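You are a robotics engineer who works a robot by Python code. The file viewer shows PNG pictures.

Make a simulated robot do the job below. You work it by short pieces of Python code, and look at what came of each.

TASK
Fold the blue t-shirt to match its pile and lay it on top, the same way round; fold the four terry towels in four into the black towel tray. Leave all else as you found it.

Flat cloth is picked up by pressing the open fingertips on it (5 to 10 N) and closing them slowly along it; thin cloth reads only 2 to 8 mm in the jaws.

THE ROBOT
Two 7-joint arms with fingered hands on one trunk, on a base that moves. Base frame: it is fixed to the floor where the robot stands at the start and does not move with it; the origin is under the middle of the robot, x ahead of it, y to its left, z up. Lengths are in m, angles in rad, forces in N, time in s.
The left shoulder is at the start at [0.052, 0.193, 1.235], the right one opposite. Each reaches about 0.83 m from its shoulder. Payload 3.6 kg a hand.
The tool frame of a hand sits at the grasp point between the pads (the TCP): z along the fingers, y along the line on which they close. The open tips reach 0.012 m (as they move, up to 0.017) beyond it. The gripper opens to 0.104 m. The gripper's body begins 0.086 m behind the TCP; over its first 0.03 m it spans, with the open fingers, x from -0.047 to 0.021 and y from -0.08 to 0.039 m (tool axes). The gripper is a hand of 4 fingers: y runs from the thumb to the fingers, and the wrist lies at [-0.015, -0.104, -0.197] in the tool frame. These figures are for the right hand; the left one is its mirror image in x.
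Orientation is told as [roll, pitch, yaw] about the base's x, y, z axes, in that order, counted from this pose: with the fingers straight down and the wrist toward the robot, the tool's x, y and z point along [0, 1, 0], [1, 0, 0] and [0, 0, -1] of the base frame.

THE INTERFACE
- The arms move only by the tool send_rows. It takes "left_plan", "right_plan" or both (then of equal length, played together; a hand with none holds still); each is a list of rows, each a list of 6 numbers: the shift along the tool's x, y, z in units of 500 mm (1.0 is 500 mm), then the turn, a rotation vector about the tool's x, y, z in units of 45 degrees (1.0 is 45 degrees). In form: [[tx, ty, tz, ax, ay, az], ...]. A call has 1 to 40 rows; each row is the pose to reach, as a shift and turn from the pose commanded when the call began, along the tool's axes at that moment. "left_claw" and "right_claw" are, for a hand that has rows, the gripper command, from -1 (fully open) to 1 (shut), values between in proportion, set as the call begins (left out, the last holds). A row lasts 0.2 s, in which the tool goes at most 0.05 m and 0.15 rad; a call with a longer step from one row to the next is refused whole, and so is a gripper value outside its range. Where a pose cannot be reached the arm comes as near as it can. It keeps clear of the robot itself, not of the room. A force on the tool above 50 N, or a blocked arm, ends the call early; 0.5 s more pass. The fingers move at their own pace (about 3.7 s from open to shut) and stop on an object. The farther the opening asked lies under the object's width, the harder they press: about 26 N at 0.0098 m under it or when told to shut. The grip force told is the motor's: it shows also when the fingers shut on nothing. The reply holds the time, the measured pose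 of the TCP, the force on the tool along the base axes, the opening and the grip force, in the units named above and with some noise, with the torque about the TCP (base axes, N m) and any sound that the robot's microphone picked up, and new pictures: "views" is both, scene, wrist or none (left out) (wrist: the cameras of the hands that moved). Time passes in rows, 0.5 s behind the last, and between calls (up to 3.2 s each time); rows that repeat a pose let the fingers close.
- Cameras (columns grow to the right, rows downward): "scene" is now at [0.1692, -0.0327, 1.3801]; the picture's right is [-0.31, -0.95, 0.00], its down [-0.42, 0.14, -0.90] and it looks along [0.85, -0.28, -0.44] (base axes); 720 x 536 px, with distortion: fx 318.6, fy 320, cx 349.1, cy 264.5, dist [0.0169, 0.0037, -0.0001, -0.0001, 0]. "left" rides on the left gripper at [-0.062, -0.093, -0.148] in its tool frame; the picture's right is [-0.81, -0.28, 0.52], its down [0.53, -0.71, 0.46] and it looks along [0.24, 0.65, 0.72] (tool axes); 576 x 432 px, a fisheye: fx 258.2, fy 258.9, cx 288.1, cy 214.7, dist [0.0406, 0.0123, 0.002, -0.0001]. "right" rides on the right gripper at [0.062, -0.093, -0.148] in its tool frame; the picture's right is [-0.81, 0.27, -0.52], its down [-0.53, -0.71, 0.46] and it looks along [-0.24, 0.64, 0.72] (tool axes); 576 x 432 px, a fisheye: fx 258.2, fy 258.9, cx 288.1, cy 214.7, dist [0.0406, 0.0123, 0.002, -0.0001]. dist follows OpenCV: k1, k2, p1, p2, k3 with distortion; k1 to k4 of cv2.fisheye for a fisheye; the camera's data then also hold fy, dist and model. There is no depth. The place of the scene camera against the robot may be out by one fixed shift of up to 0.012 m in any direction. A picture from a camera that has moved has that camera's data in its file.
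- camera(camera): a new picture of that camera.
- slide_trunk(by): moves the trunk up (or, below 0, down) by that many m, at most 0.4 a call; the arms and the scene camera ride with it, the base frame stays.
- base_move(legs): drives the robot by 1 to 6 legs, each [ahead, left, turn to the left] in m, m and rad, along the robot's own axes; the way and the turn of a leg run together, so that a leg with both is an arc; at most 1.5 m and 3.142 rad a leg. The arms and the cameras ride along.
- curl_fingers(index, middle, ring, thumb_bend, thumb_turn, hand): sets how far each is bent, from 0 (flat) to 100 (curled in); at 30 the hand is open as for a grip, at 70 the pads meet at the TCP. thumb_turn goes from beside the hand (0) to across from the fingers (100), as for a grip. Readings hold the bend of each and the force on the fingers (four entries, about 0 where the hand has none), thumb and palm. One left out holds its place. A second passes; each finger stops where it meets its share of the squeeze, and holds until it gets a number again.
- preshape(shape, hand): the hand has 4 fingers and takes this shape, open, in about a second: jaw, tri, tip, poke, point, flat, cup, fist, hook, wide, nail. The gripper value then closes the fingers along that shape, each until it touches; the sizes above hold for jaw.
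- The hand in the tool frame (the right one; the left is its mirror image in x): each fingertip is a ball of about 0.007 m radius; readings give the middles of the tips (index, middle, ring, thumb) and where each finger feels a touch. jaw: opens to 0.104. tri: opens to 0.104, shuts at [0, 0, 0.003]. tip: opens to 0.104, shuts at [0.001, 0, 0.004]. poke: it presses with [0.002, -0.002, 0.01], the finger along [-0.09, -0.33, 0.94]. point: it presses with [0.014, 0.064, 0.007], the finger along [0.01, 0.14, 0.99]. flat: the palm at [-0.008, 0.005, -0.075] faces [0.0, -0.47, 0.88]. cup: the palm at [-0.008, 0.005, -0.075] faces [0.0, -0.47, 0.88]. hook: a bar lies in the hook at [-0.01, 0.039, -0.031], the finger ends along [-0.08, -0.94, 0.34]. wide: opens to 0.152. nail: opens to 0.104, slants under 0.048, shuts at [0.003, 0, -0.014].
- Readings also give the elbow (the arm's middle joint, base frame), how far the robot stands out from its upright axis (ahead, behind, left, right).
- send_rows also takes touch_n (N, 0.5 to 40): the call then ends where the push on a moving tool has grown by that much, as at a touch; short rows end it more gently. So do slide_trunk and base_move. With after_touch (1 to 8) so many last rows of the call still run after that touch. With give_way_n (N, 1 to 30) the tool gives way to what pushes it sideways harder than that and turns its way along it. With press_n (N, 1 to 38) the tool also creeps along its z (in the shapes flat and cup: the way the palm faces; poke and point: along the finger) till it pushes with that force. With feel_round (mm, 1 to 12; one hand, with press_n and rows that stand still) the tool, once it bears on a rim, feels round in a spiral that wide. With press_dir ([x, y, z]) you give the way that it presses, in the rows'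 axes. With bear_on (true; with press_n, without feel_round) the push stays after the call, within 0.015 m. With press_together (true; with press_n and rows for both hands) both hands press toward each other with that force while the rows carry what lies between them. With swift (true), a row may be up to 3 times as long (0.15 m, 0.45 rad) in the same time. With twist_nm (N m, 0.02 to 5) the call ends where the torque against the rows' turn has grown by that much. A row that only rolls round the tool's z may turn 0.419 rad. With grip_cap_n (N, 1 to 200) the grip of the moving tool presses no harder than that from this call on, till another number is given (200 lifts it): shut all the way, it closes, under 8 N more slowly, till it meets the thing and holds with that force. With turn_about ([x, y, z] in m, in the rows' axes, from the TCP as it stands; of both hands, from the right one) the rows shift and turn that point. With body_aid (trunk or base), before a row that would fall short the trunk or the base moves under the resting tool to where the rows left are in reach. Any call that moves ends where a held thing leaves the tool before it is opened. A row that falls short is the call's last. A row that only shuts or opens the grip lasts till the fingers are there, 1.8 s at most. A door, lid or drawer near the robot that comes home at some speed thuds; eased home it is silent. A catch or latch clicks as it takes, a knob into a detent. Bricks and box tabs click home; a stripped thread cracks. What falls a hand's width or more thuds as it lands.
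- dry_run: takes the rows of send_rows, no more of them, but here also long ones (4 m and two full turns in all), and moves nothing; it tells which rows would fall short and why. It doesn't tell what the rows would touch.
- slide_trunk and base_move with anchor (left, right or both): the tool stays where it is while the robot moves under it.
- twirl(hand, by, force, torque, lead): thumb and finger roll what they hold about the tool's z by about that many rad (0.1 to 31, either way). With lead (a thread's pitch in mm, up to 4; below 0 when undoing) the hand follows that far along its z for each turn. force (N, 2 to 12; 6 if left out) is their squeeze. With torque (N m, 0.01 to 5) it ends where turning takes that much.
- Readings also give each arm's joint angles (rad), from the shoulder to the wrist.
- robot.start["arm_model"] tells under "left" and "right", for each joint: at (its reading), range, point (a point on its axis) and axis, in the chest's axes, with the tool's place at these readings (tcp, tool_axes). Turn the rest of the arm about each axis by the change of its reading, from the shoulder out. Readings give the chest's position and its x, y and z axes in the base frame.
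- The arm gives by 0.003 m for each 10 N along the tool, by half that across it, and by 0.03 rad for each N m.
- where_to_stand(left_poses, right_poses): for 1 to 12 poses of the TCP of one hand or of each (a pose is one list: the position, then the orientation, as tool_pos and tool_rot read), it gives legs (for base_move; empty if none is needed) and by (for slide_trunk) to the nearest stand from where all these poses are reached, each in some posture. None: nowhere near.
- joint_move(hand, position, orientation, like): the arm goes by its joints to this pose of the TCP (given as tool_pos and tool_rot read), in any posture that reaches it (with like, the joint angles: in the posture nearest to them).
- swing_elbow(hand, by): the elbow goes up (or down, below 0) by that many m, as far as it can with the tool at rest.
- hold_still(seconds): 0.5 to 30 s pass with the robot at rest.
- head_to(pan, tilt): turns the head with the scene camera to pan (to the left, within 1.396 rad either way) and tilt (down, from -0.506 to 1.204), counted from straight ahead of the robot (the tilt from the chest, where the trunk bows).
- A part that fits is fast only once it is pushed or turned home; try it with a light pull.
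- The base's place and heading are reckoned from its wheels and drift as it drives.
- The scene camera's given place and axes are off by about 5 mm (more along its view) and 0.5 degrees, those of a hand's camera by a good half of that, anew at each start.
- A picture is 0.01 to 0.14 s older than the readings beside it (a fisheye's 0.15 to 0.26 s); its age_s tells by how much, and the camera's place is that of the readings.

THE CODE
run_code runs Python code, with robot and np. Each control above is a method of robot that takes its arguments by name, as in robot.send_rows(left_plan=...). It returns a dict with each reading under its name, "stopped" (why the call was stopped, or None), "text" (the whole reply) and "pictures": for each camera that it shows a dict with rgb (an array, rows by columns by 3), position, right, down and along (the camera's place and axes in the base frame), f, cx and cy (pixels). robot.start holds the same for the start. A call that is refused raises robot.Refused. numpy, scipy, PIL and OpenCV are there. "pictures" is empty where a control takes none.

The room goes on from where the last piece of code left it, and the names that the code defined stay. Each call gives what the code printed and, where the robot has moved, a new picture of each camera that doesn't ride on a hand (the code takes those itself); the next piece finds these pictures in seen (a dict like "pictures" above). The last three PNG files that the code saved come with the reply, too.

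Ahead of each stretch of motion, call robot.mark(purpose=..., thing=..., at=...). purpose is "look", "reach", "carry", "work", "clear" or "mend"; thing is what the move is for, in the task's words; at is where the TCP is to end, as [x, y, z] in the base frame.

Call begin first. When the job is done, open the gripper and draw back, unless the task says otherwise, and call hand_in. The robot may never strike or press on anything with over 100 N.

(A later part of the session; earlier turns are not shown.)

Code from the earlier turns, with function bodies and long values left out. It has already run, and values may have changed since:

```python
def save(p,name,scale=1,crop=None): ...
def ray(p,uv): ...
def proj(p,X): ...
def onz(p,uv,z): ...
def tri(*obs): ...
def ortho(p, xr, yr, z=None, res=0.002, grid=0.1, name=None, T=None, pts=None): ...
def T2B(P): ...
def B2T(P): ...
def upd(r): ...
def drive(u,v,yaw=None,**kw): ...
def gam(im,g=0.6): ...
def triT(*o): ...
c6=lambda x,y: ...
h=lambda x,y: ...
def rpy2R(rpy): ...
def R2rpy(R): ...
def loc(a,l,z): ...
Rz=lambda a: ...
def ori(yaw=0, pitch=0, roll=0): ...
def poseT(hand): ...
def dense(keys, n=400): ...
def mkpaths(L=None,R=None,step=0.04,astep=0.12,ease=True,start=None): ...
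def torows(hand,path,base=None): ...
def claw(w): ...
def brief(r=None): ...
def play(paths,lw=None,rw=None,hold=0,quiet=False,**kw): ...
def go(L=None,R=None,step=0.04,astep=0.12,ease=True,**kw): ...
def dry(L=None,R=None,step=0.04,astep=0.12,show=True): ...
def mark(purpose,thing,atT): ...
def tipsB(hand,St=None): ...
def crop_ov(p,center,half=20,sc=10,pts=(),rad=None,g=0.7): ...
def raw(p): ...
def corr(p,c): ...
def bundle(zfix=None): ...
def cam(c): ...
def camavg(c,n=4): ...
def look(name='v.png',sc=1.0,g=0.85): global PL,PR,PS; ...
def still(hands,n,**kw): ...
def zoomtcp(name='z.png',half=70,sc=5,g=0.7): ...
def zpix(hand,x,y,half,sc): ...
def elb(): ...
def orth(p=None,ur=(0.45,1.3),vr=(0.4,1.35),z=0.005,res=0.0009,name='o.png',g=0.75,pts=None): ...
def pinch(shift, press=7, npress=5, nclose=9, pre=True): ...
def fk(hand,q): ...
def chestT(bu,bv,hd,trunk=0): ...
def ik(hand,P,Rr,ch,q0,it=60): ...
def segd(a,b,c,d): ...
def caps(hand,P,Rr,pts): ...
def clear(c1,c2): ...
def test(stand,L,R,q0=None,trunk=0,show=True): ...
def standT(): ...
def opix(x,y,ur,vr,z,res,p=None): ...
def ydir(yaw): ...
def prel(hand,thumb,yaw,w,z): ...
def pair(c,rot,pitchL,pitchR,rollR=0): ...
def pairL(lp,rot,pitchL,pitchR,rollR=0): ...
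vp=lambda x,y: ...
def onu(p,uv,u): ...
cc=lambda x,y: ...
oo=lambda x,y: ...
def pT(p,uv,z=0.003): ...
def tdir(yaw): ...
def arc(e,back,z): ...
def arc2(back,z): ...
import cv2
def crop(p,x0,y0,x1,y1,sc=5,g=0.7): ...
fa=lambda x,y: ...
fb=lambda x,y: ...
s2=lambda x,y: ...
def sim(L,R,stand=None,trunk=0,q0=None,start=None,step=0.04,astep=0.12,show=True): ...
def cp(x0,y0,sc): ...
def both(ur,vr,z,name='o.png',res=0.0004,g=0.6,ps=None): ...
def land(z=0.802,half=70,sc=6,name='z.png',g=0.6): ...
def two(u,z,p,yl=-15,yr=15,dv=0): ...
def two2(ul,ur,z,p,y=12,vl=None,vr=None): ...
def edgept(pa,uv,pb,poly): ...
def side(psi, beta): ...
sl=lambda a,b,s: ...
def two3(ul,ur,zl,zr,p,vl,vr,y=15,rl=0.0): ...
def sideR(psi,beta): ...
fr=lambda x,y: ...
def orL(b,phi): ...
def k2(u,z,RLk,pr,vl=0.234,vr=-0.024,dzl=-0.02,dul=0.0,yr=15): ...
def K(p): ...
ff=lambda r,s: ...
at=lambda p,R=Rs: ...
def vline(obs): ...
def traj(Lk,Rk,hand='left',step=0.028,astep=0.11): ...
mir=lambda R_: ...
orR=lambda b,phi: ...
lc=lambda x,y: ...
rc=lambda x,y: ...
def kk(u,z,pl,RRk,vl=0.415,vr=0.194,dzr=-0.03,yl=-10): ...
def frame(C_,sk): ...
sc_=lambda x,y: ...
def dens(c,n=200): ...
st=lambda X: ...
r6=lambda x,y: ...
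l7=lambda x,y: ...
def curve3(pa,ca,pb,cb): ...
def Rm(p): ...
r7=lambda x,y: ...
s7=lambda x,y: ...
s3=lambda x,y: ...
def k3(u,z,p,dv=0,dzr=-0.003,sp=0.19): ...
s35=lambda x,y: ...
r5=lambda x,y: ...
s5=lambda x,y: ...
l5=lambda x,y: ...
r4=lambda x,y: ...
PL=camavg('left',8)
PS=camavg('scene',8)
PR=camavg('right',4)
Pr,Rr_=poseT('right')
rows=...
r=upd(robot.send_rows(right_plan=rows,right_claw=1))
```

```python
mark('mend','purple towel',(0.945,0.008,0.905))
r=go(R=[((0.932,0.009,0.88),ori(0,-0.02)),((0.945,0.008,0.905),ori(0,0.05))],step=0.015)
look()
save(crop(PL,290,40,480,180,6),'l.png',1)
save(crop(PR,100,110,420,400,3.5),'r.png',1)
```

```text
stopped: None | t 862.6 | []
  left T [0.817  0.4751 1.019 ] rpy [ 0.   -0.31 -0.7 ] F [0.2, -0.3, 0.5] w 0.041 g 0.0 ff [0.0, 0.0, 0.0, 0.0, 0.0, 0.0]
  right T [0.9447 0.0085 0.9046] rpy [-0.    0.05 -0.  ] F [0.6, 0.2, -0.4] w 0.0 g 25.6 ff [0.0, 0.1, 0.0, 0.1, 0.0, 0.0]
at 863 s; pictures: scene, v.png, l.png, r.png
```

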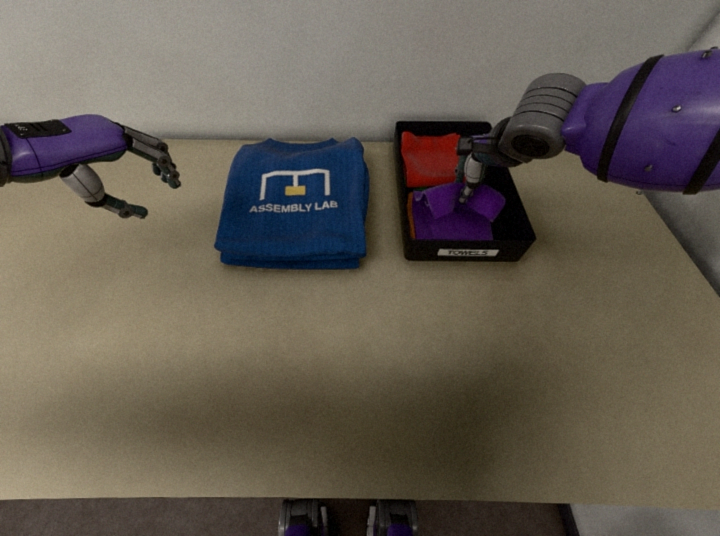

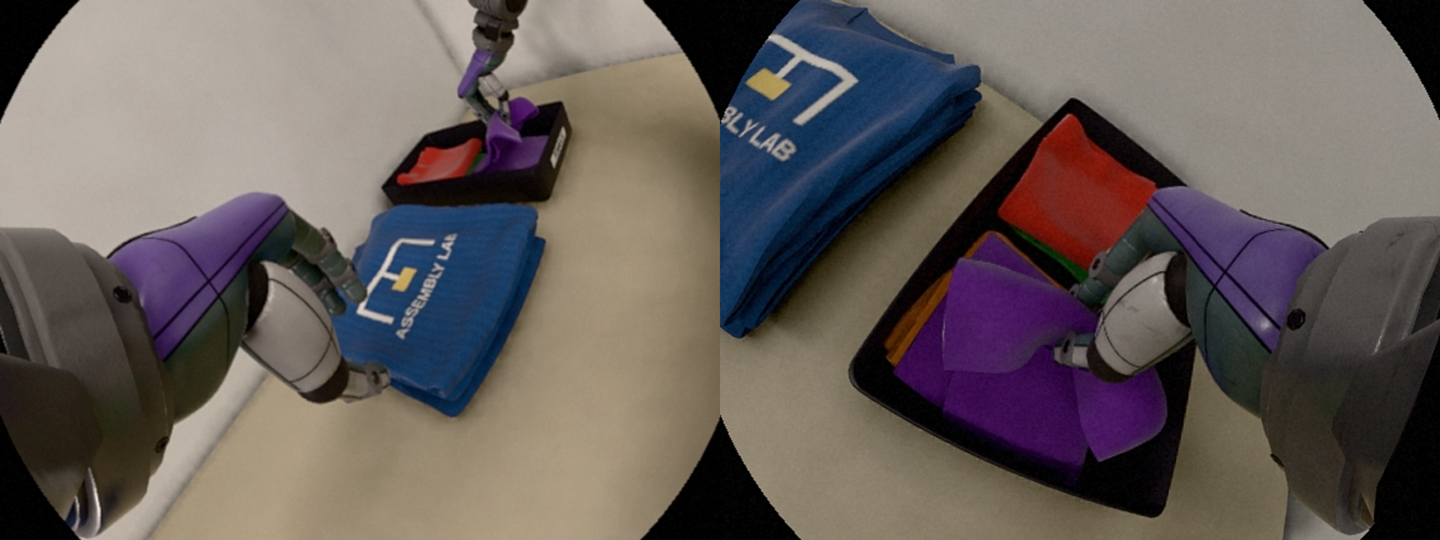

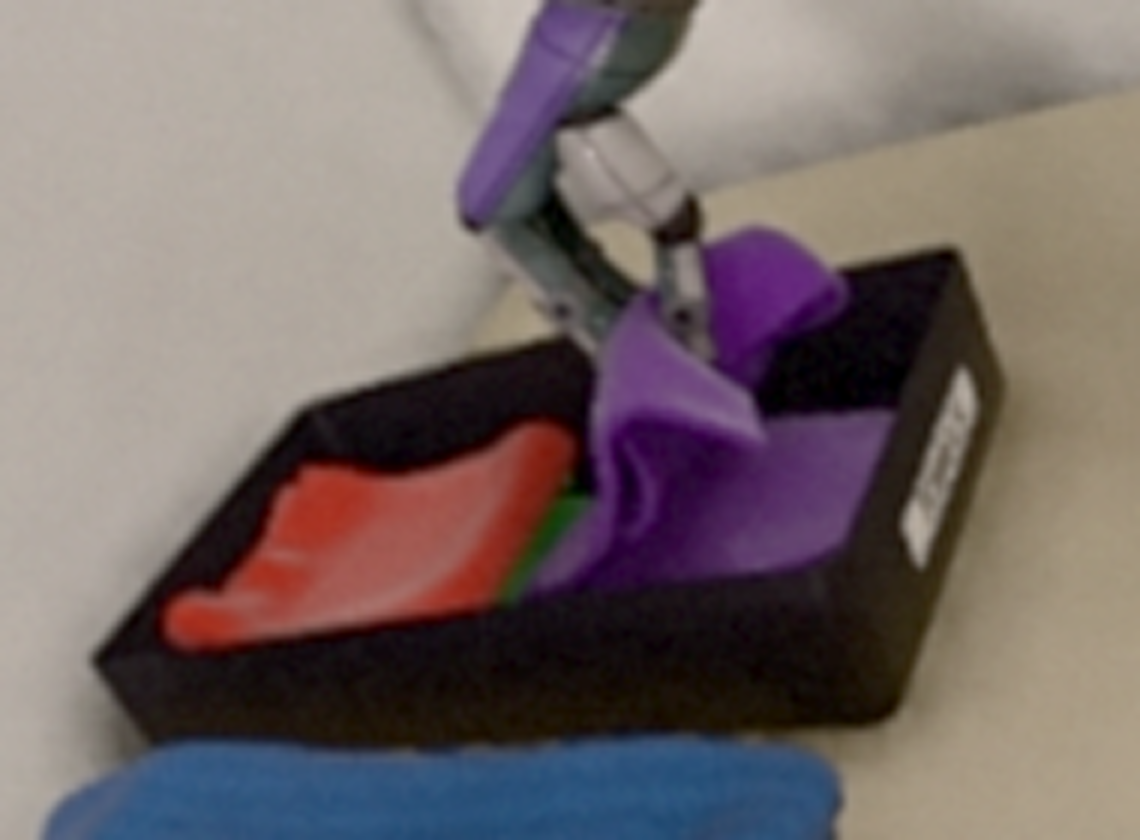

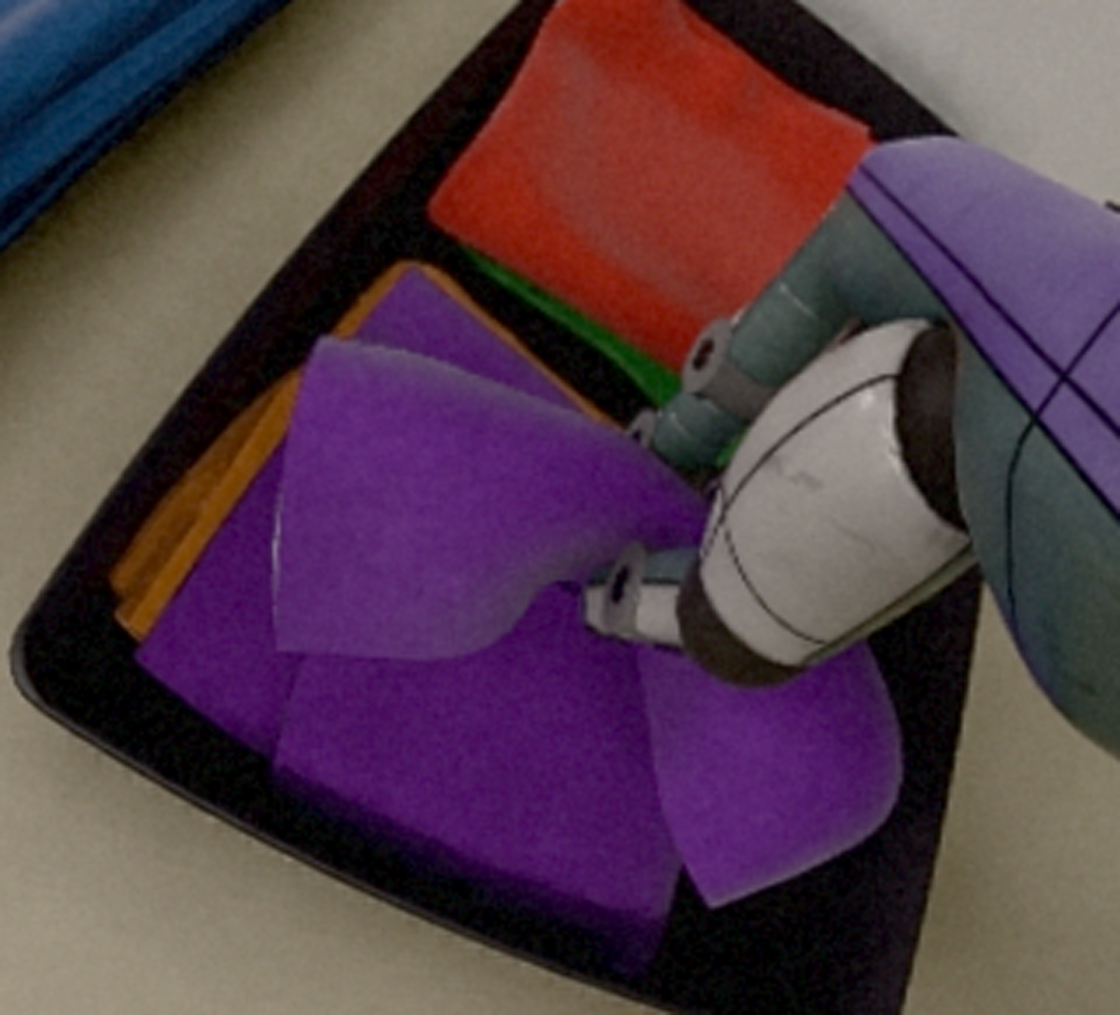

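```python
PL=camavg('left',8); PR=camavg('right',6); PS=camavg('scene',6)
save(crop(PL,360,65,450,150,12,0.6),'l.png',1)
save(crop(PS,385,160,535,265,8,0.6),'s.png',1)
save(crop(PR,110,170,400,410,4,0.55),'r.png',1)
```

```text
at 863 s; pictures: l.png, s.png, r.png
```

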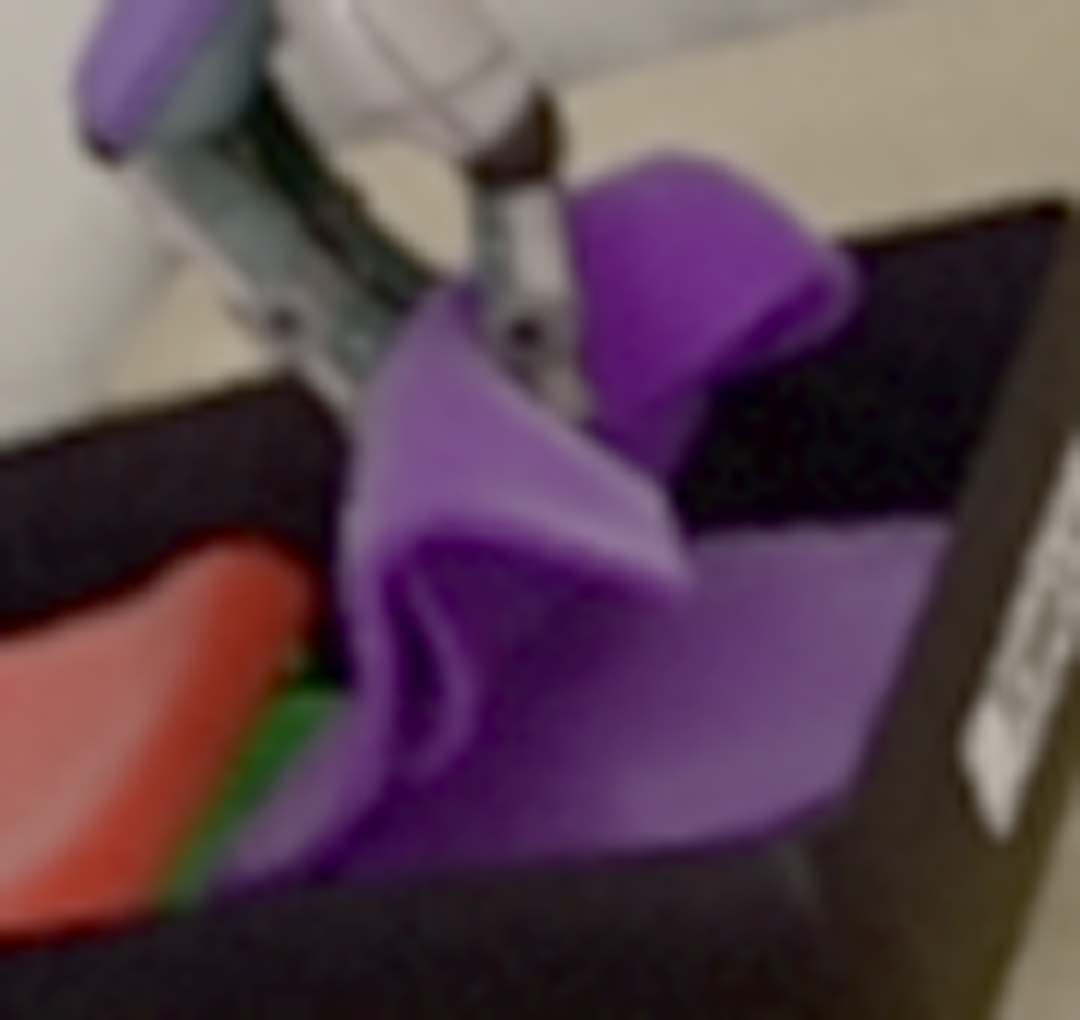

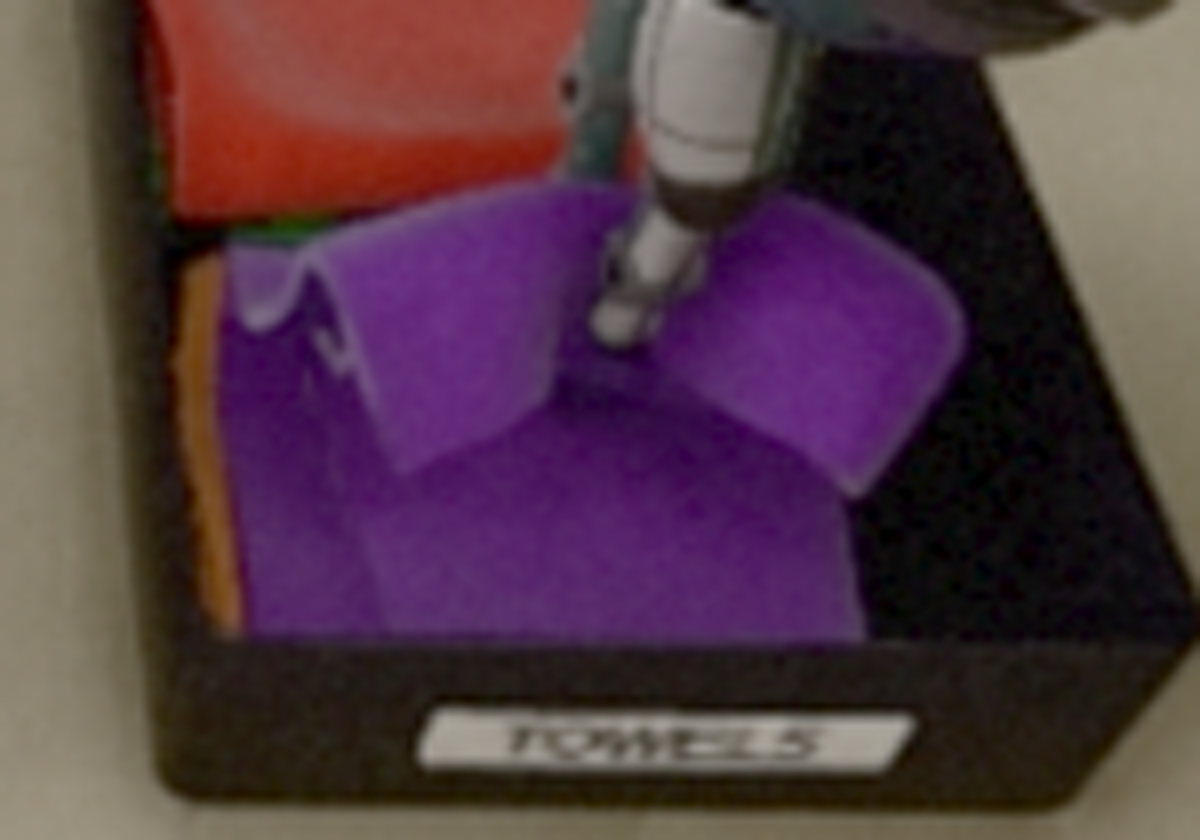

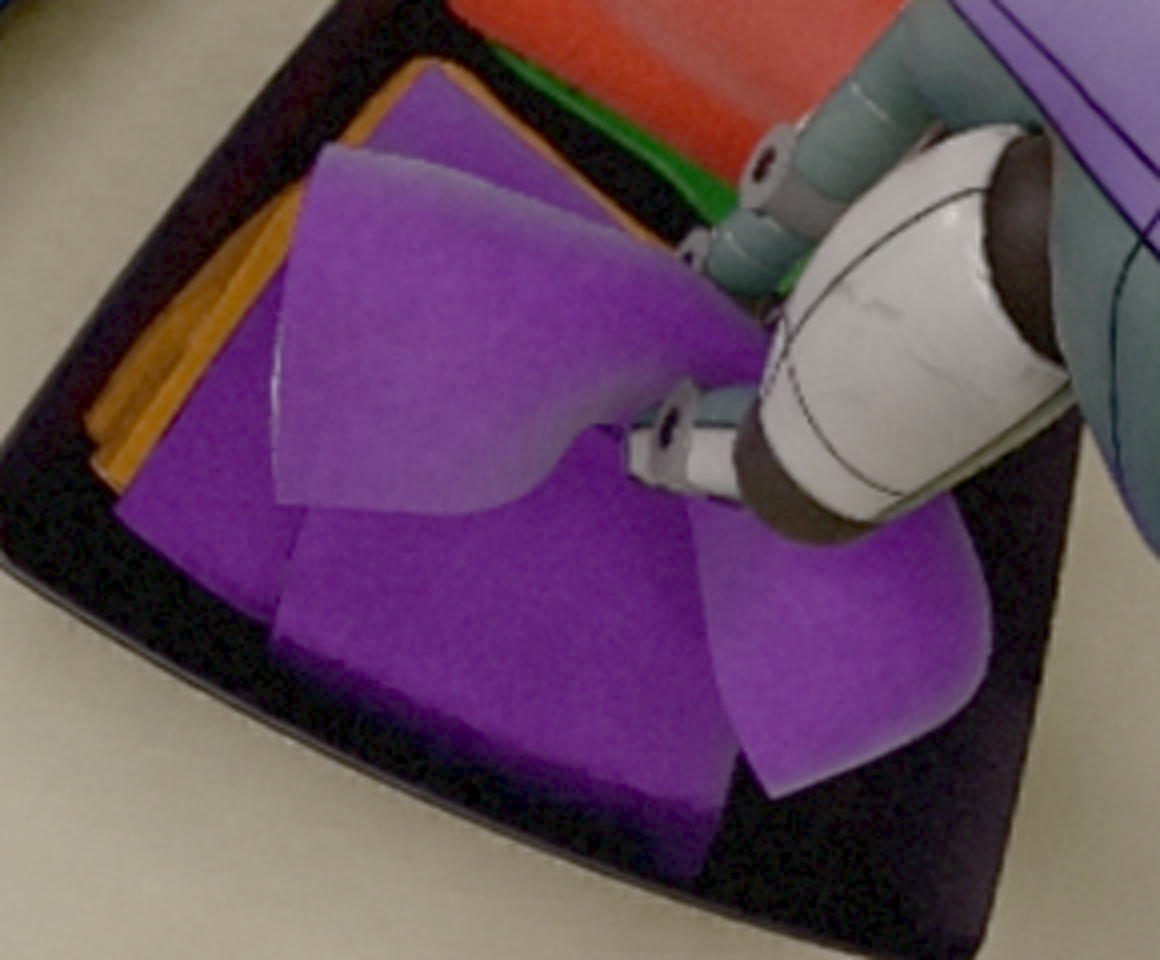

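```python
s_=lambda x,y:(385+(x+.5)/8-.5,160+(y+.5)/8-.5); r_=lambda x,y:(110+(x+.5)/4-.5,170+(y+.5)/4-.5); l_=lambda x,y:(360+(x+.5)/12-.5,65+(y+.5)/12-.5)
def T3(n,*o):
    X,e=triT(*o); print(n,np.round(X,3),np.round(e,4))
T3('L4 left',(PS,s_(405,475)),(PR,r_(277,503)),(PL,l_(692,590)))
T3('L4 right',(PS,s_(855,497)),(PR,r_(775,798)),(PL,l_(860,280)))
T3('L4 ridge left',(PS,s_(305,250)),(PR,r_(325,148)),(PL,l_(385,540)))
T3('fold left',(PS,s_(228,248)),(PR,r_(432,65)),(PL,l_(215,880)))
for q in [(410,580),(445,640),(465,700),(450,750),(420,780)]:
    for p in [(320,330),(335,355),(345,372),(312,395)]:
        X,e=triT((PS,s_(*p)),(PL,l_(*q))); print(q,p,np.round(X,3),np.round(e,4))
for n,p,z in [('L1 corner',(118,512),0.03),('L2 corner',(270,640),0.035),('L2 right edge top',(725,810),0.035),('right corner',(695,878),0.02),('orange fold',(432,58),0.03)]:
    print(n,np.round(pT(PR,r_(*p),z),3))
```

```text
L4 left [0.892 0.064 0.889] [[-0.5 -0.3]
 [ 1.  -0.2]
 [ 0.5 -0. ]]
L4 right [ 0.881 -0.034  0.894] [[ 0.2 -0.6]
 [-0.4 -0.6]
 [ 0.6  0.1]]
L4 ridge left [0.932 0.085 0.92 ] [[ 0.4 -0.5]
 [-1.6  2.3]
 [-0.5  0.2]]
fold left [0.999 0.083 0.857] [[ 0.9 -0.4]
 [-2.   1.3]
 [-0.8  0.2]]
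(410, 580) (320, 330) [0.928 0.08  0.906] [[-0.1 -3.2]
 [ 2.6  1.2]]
(410, 580) (335, 355) [0.928 0.076 0.902] [[-0.2 -4.8]
 [ 3.9  1.8]]
(410, 580) (345, 372) [0.928 0.074 0.899] [[-0.3 -5.9]
 [ 4.8  2.1]]
(410, 580) (312, 395) [0.921 0.083 0.903] [[-0.4 -7.2]
 [ 6.   2.6]]
(445, 640) (320, 330) [0.932 0.077 0.895] [[ 0.  -0.6]
 [ 0.4  0.2]]
(445, 640) (335, 355) [0.933 0.073 0.891] [[-0.  -2.2]
 [ 1.7  0.8]]
(445, 640) (345, 372) [0.933 0.07  0.888] [[-0.  -3.2]
 [ 2.6  1.2]]
(445, 640) (312, 395) [0.925 0.08  0.892] [[-0.1 -4.6]
 [ 3.8  1.7]]
(465, 700) (320, 330) [0.938 0.075 0.884] [[-0.   1.5]
 [-1.2 -0.6]]
(465, 700) (335, 355) [0.939 0.07  0.879] [[ 0.  -0.1]
 [ 0.1  0. ]]
(465, 700) (345, 372) [0.939 0.067 0.876] [[ 0.  -1.2]
 [ 0.9  0.5]]
(465, 700) (312, 395) [0.932 0.076 0.88 ] [[-0.  -2.5]
 [ 2.1  1. ]]
(450, 750) (320, 330) [0.948 0.071 0.873] [[-0.1  1.9]
 [-1.5 -0.8]]
(450, 750) (335, 355) [0.949 0.066 0.868] [[-0.   0.3]
 [-0.3 -0.1]]
(450, 750) (345, 372) [0.949 0.063 0.865] [[ 0.  -0.8]
 [ 0.6  0.3]]
(450, 750) (312, 395) [0.941 0.073 0.869] [[-0.  -2.2]
 [ 1.7  0.9]]
(420, 780) (320, 330) [0.958 0.068 0.865] [[-0.   1.3]
 [-1.  -0.5]]
(420, 780) (335, 355) [0.959 0.063 0.86 ] [[ 0.  -0.3]
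 [ 0.3  0.1]]
(420, 780) (345, 372) [0.959 0.06  0.857] [[ 0.  -1.4]
 [ 1.1  0.6]]
(420, 780) (312, 395) [0.95  0.07  0.861] [[-0.  -2.8]
 [ 2.2  1.1]]
L1 corner [0.884 0.089 0.829]
L2 corner [0.876 0.05  0.834]
L2 right edge top [ 0.883 -0.062  0.834]
right corner [ 0.865 -0.068  0.819]
orange fold [1.024 0.085 0.829]
at 863 s; pictures: none, as the robot has not moved
```

```python
path=[((0.97,0.007,0.925),ori(0,0.18)),((0.998,0.006,0.922),ori(0,0.30))]
t=dry(R=path+[((0.97,0.006,0.89),ori(0,0.45))],step=0.015,show=False); print('every row' in t)
mark('mend','purple towel',(0.998,0.006,0.922))
r=go(R=path,step=0.015,astep=0.08)
look()
PL=camavg('left',5)
save(crop(PL,340,55,460,150,9,0.6),'l.png',1)
save(crop(PS,385,140,535,265,7,0.6),'s.png',1)
save(crop(PR,110,170,400,430,4,0.55),'r.png',1)
```

```text
True
stopped: None | t 864.4 | []
  left T [0.817  0.4751 1.019 ] rpy [ 0.   -0.31 -0.7 ] F [0.2, -0.1, 0.5] w 0.041 g 0.0 ff [0.0, 0.0, 0.0, 0.1, 0.1, 0.1]
  right T [0.9988 0.0058 0.9219] rpy [-0.   0.3 -0. ] F [0.3, 0.1, -0.3] w 0.0 g 25.9 ff [0.0, 0.0, 0.1, 0.0, 0.1, 0.0]
at 865 s; pictures: scene, l.png, s.png, r.png
```

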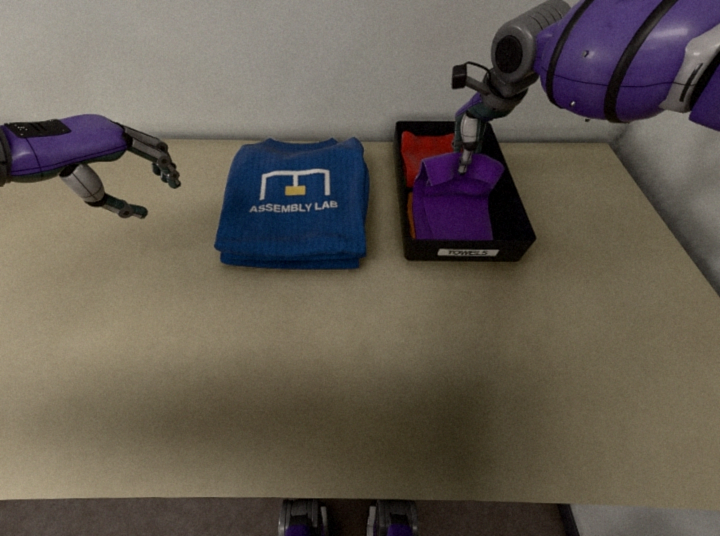

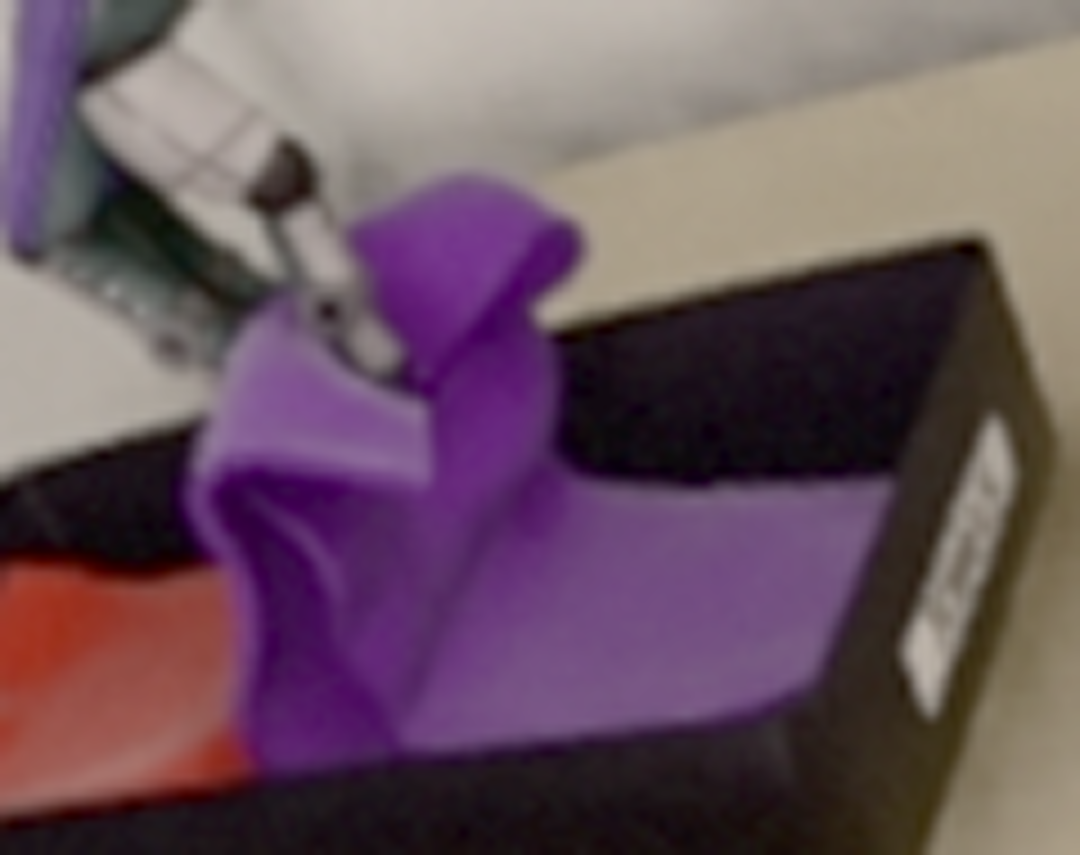

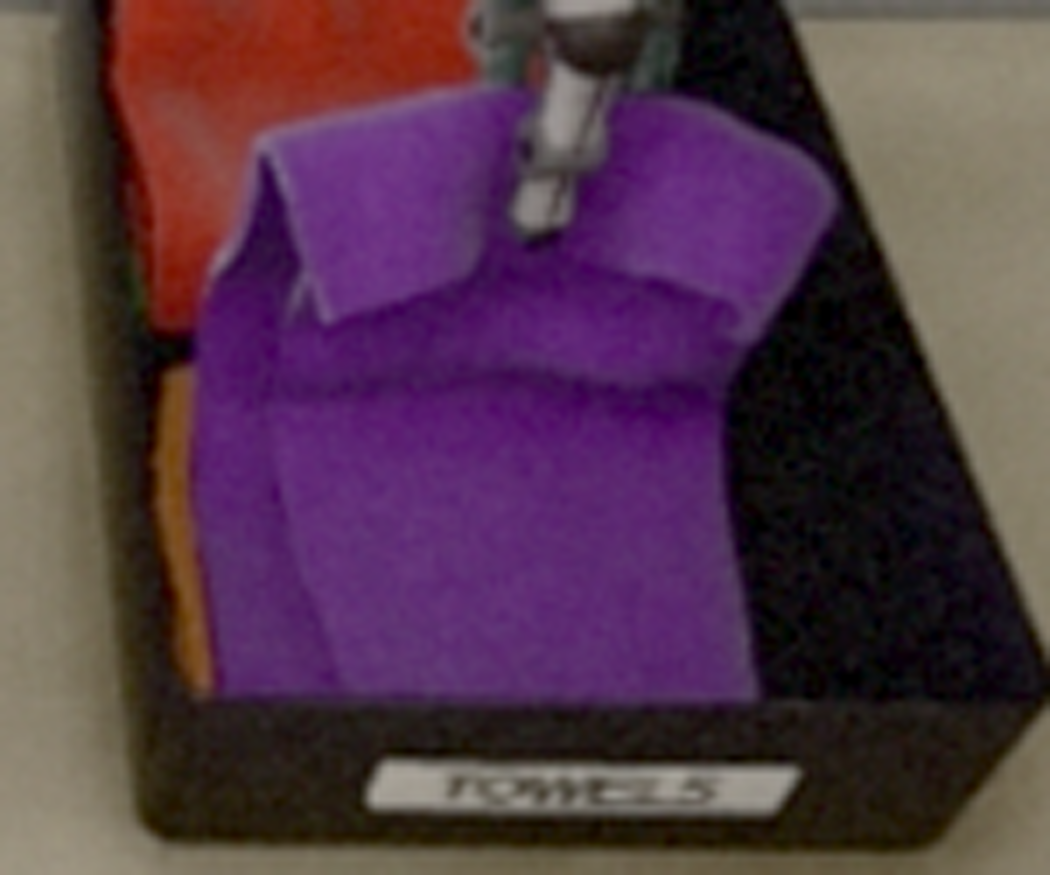

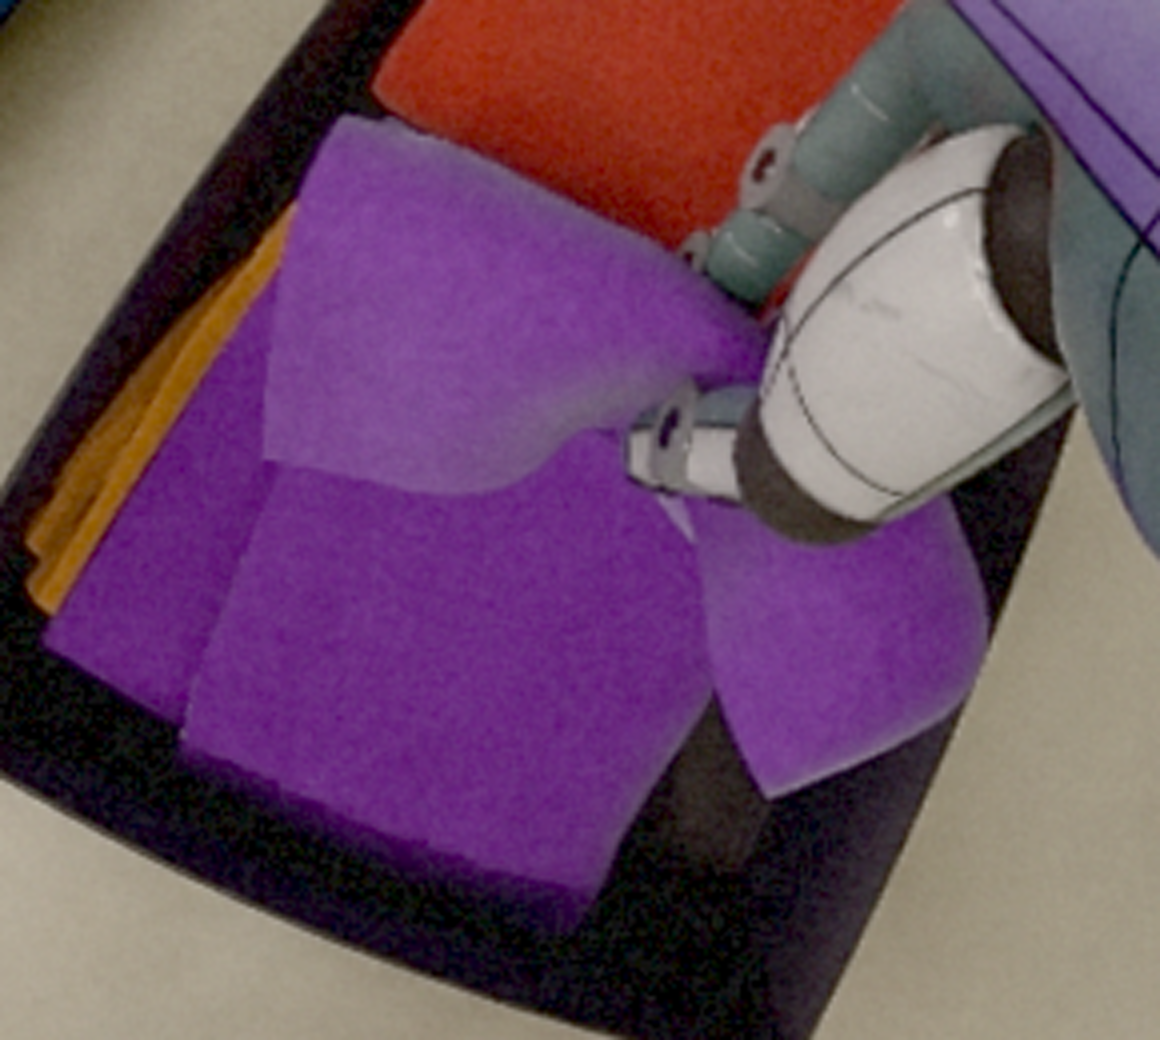

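```python
s_=lambda x,y:(385+(x+.5)/7-.5,140+(y+.5)/7-.5); r_=lambda x,y:(110+(x+.5)/4-.5,170+(y+.5)/4-.5); l_=lambda x,y:(340+(x+.5)/9-.5,55+(y+.5)/9-.5)
def T3(n,*o):
    X,e=triT(*o); print(n,np.round(X,3),np.round(np.abs(e).max(),1))
T3('L4 left',(PS,s_(330,322)),(PR,r_(265,458)),(PL,l_(432,480)))
T3('L4 right',(PS,s_(742,343)),(PR,r_(770,797)),(PL,l_(582,245)))
T3('ridge left',(PS,s_(265,142)),(PL,l_(205,470)))
T3('crease right',(PS,s_(725,390)),(PL,l_(560,460)))
T3('crease left',(PS,s_(270,400)),(PL,l_(400,720)))
T3('crease mid',(PS,s_(500,370)),(PL,l_(450,570)))
T3('bulge right',(PS,s_(735,330)),(PL,l_(555,380)))
T3('L4 edge left',(PS,s_(215,275)),(PL,l_(245,600)))
T3('L4 edge left low',(PS,s_(197,380)),(PL,l_(245,740)))
for n,p,z in [('L1 corner',(45,640),0.03),('L2 corner',(180,742),0.035),('L2 right edge top',(597,890),0.035),('right corner',(570,932),0.02)]:
    print(n,np.round(pT(PR,r_(*p),z),3))
print(np.round(B2T(tipsB('right')),3) if True else '')
```

```text
L4 left [0.949 0.066 0.916] 0.3
L4 right [ 0.936 -0.036  0.923] 3.3
ridge left [0.993 0.082 0.939] 0.6
crease right [ 0.992 -0.072  0.848] 0.4
crease left [0.989 0.064 0.851] 0.8
crease mid [ 1.    -0.005  0.853] 0.9
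bulge right [ 0.978 -0.059  0.881] 1.9
L4 edge left [0.991 0.09  0.903] 3.7
L4 edge left low [1.009 0.086 0.858] 7.1
L1 corner [0.881 0.09  0.829]
L2 corner [0.876 0.051 0.834]
L2 right edge top [ 0.883 -0.061  0.834]
right corner [ 0.865 -0.067  0.819]
[[ 1.001  0.012  0.917]
 [ 1.    -0.009  0.917]
 [ 0.999 -0.022  0.92 ]
 [ 0.982  0.007  0.924]]
at 865 s; pictures: none, as the robot has not moved
```

```python
path=[((1.022,0.006,0.926),ori(0,0.27)),((1.044,0.006,0.916),ori(0,0.22)),((1.038,0.006,0.898),ori(0,0.22))]
rest=[((1.01,0.006,0.898),ori(0,0.38)),((0.977,0.006,0.885),ori(0,0.55)),((0.951,0.006,0.901),ori(0,0.55))]
t=dry(R=path+rest,step=0.015,show=False); print(t[:600])
```

```text
every row is in reach
at 865 s; pictures: scene
```

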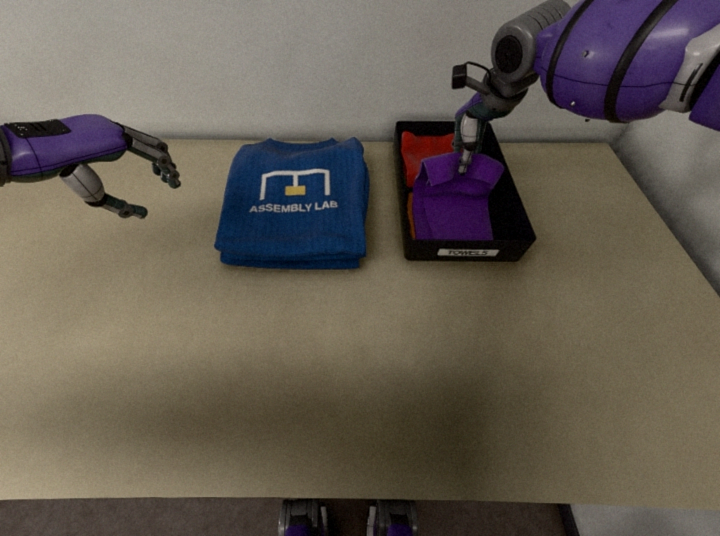

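```python
mark('mend','purple towel',(1.038,0.006,0.898))
r=go(R=path,step=0.015,astep=0.08)
look()
PL=camavg('left',5)
save(crop(PL,340,55,460,150,9,0.6),'l.png',1)
save(crop(PS,385,140,535,265,7,0.6),'s.png',1)
save(crop(PR,90,170,400,430,4,0.55),'r.png',1)
```

```text
stopped: None | t 866.2 | []
  left T [0.8169 0.4748 1.0191] rpy [ 0.   -0.31 -0.7 ] F [0.2, -0.4, 0.7] w 0.041 g 0.1 ff [0.0, 0.1, 0.0, 0.0, 0.0, 0.0]
  right T [1.0381 0.0054 0.8979] rpy [0.   0.22 0.01] F [0.6, 0.1, 0.1] w 0.0 g 25.9 ff [0.0, 0.1, 0.0, 0.0, 0.0, 0.0]
at 866 s; pictures: scene, l.png, s.png, r.png
```

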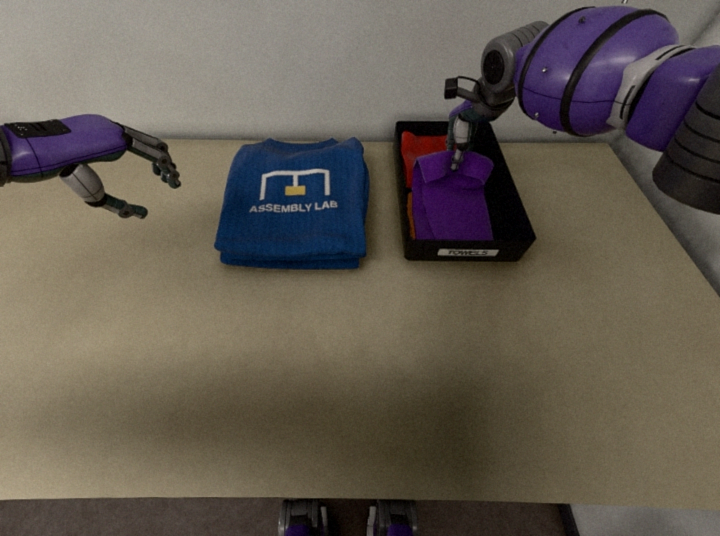

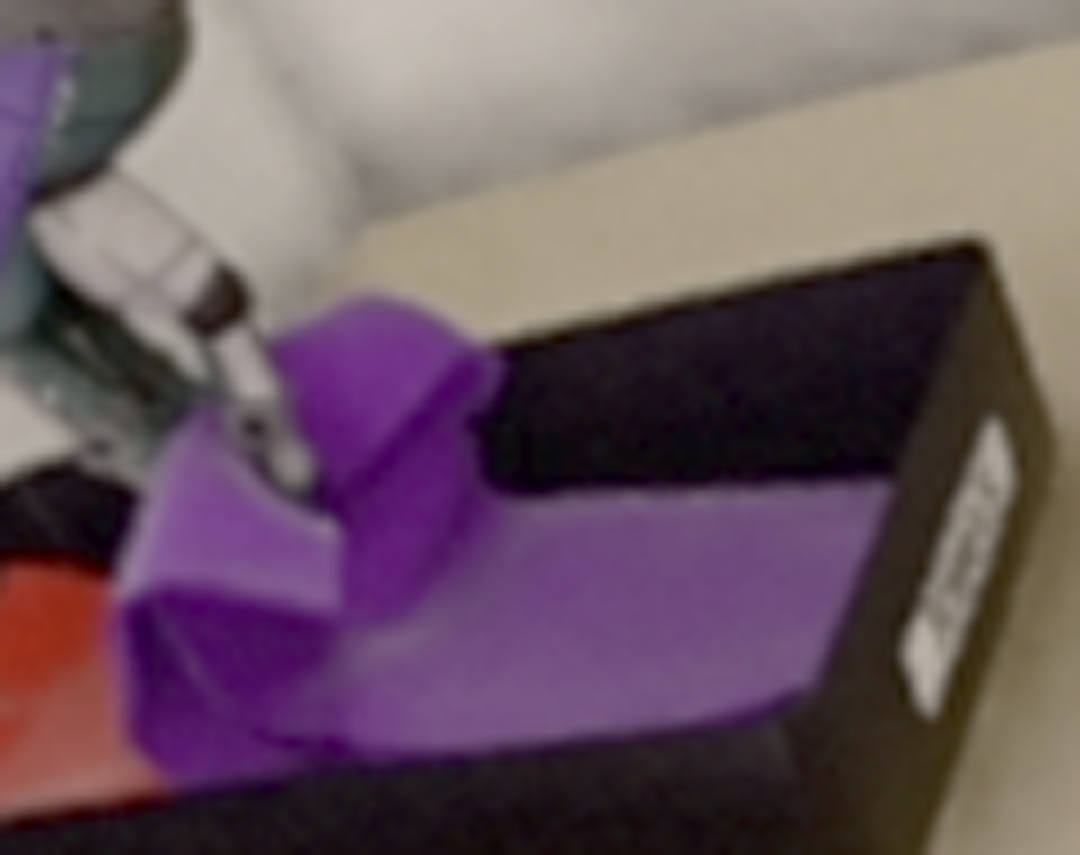

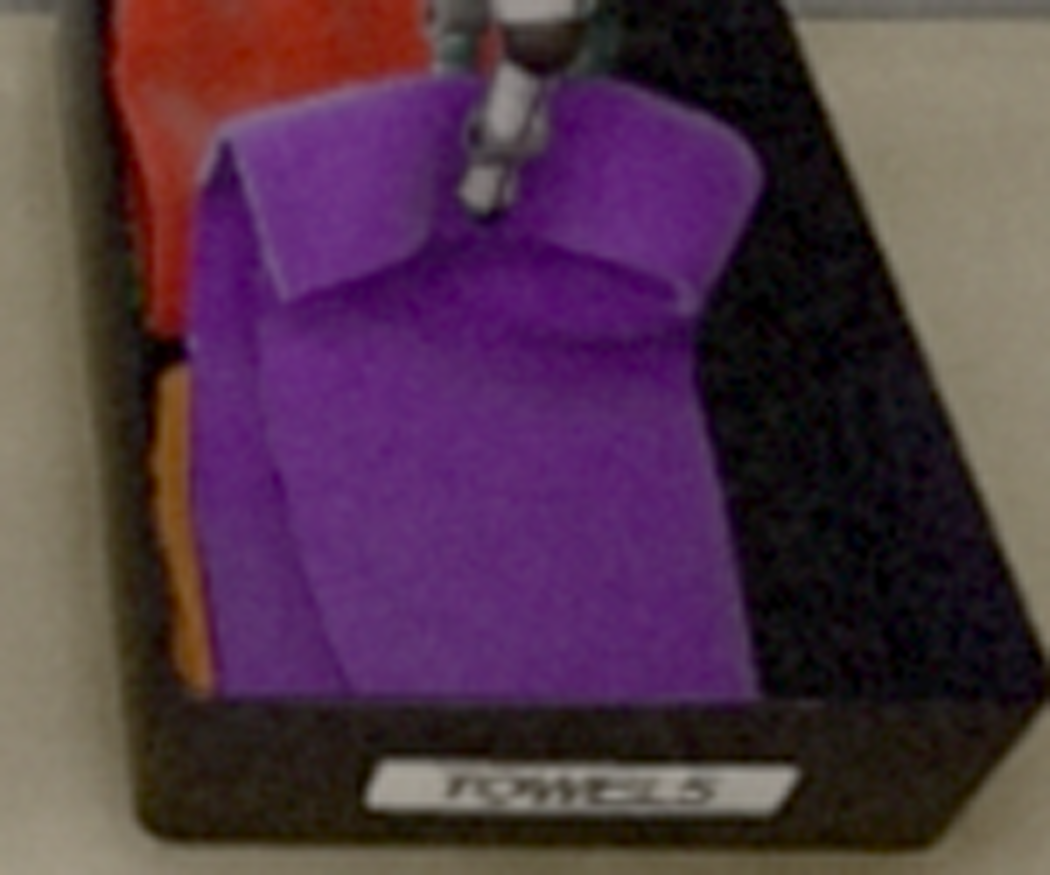

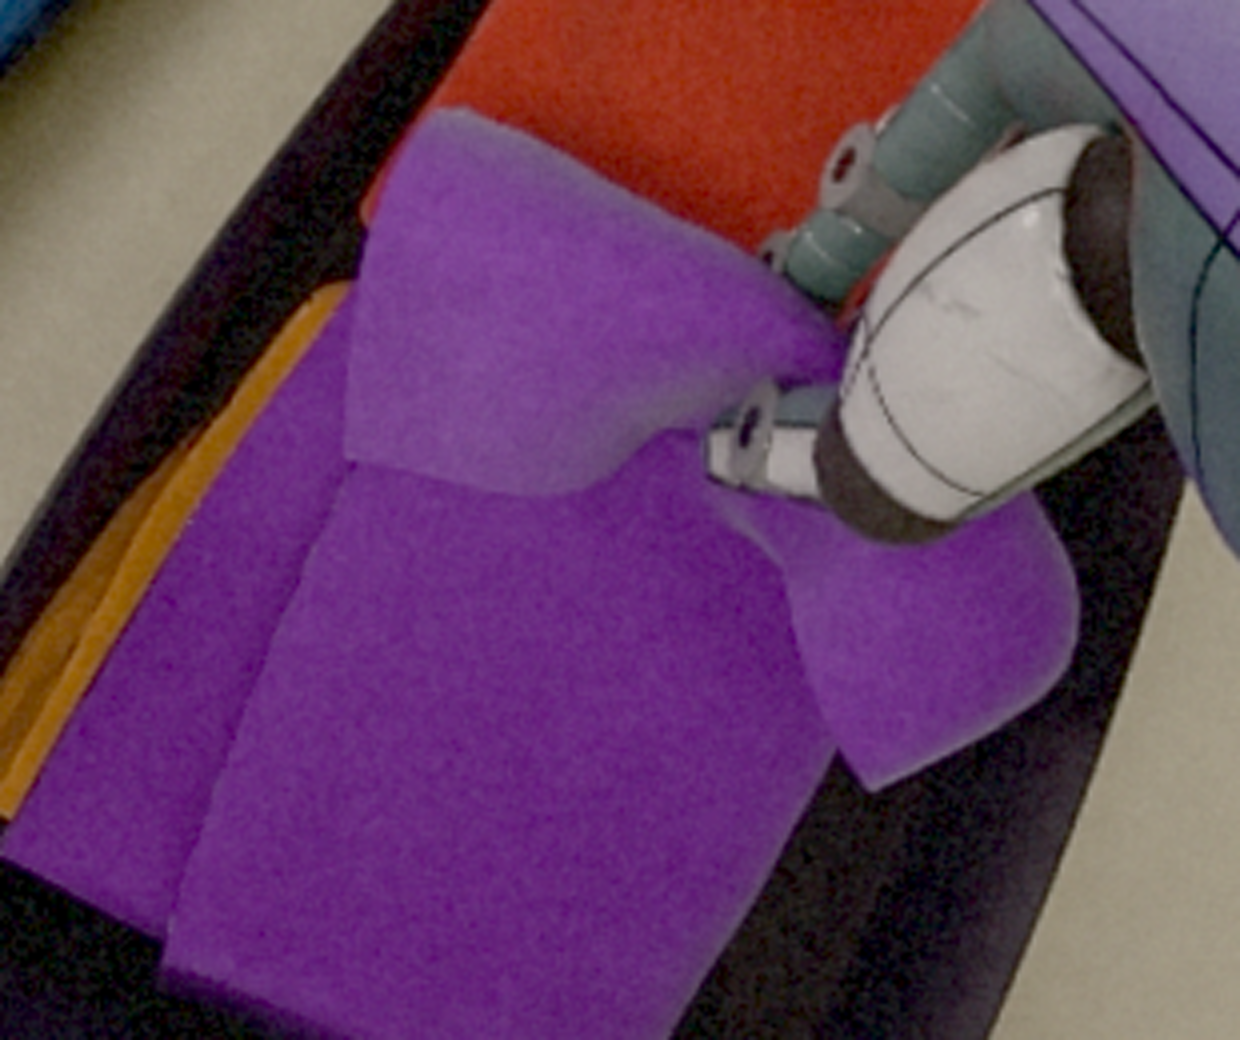

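```python
mark('mend','purple towel',(0.979,0.006,0.883))
r=go(R=[((1.01,0.006,0.893),ori(0,0.38)),((0.979,0.006,0.883),ori(0,0.55))],step=0.015,astep=0.08)
look()
PL=camavg('left',5)
save(crop(PL,340,55,460,150,9,0.6),'l.png',1)
save(crop(PS,385,140,535,265,7,0.6),'s.png',1)
save(crop(PR,90,150,400,430,3.6,0.55),'r.png',1)
```

```text
stopped: None | t 867.9 | []
  left T [0.817  0.4751 1.019 ] rpy [ 0.   -0.31 -0.7 ] F [0.3, -0.2, 0.5] w 0.041 g 0.0 ff [0.1, 0.0, 0.0, 0.0, 0.0, 0.0]
  right T [0.9792 0.0066 0.8829] rpy [-0.    0.55 -0.01] F [0.6, 0.2, 0.3] w 0.0 g 25.7 ff [0.0, 0.1, 0.0, 0.1, 0.1, 0.0]
at 868 s; pictures: scene, l.png, s.png, r.png
```

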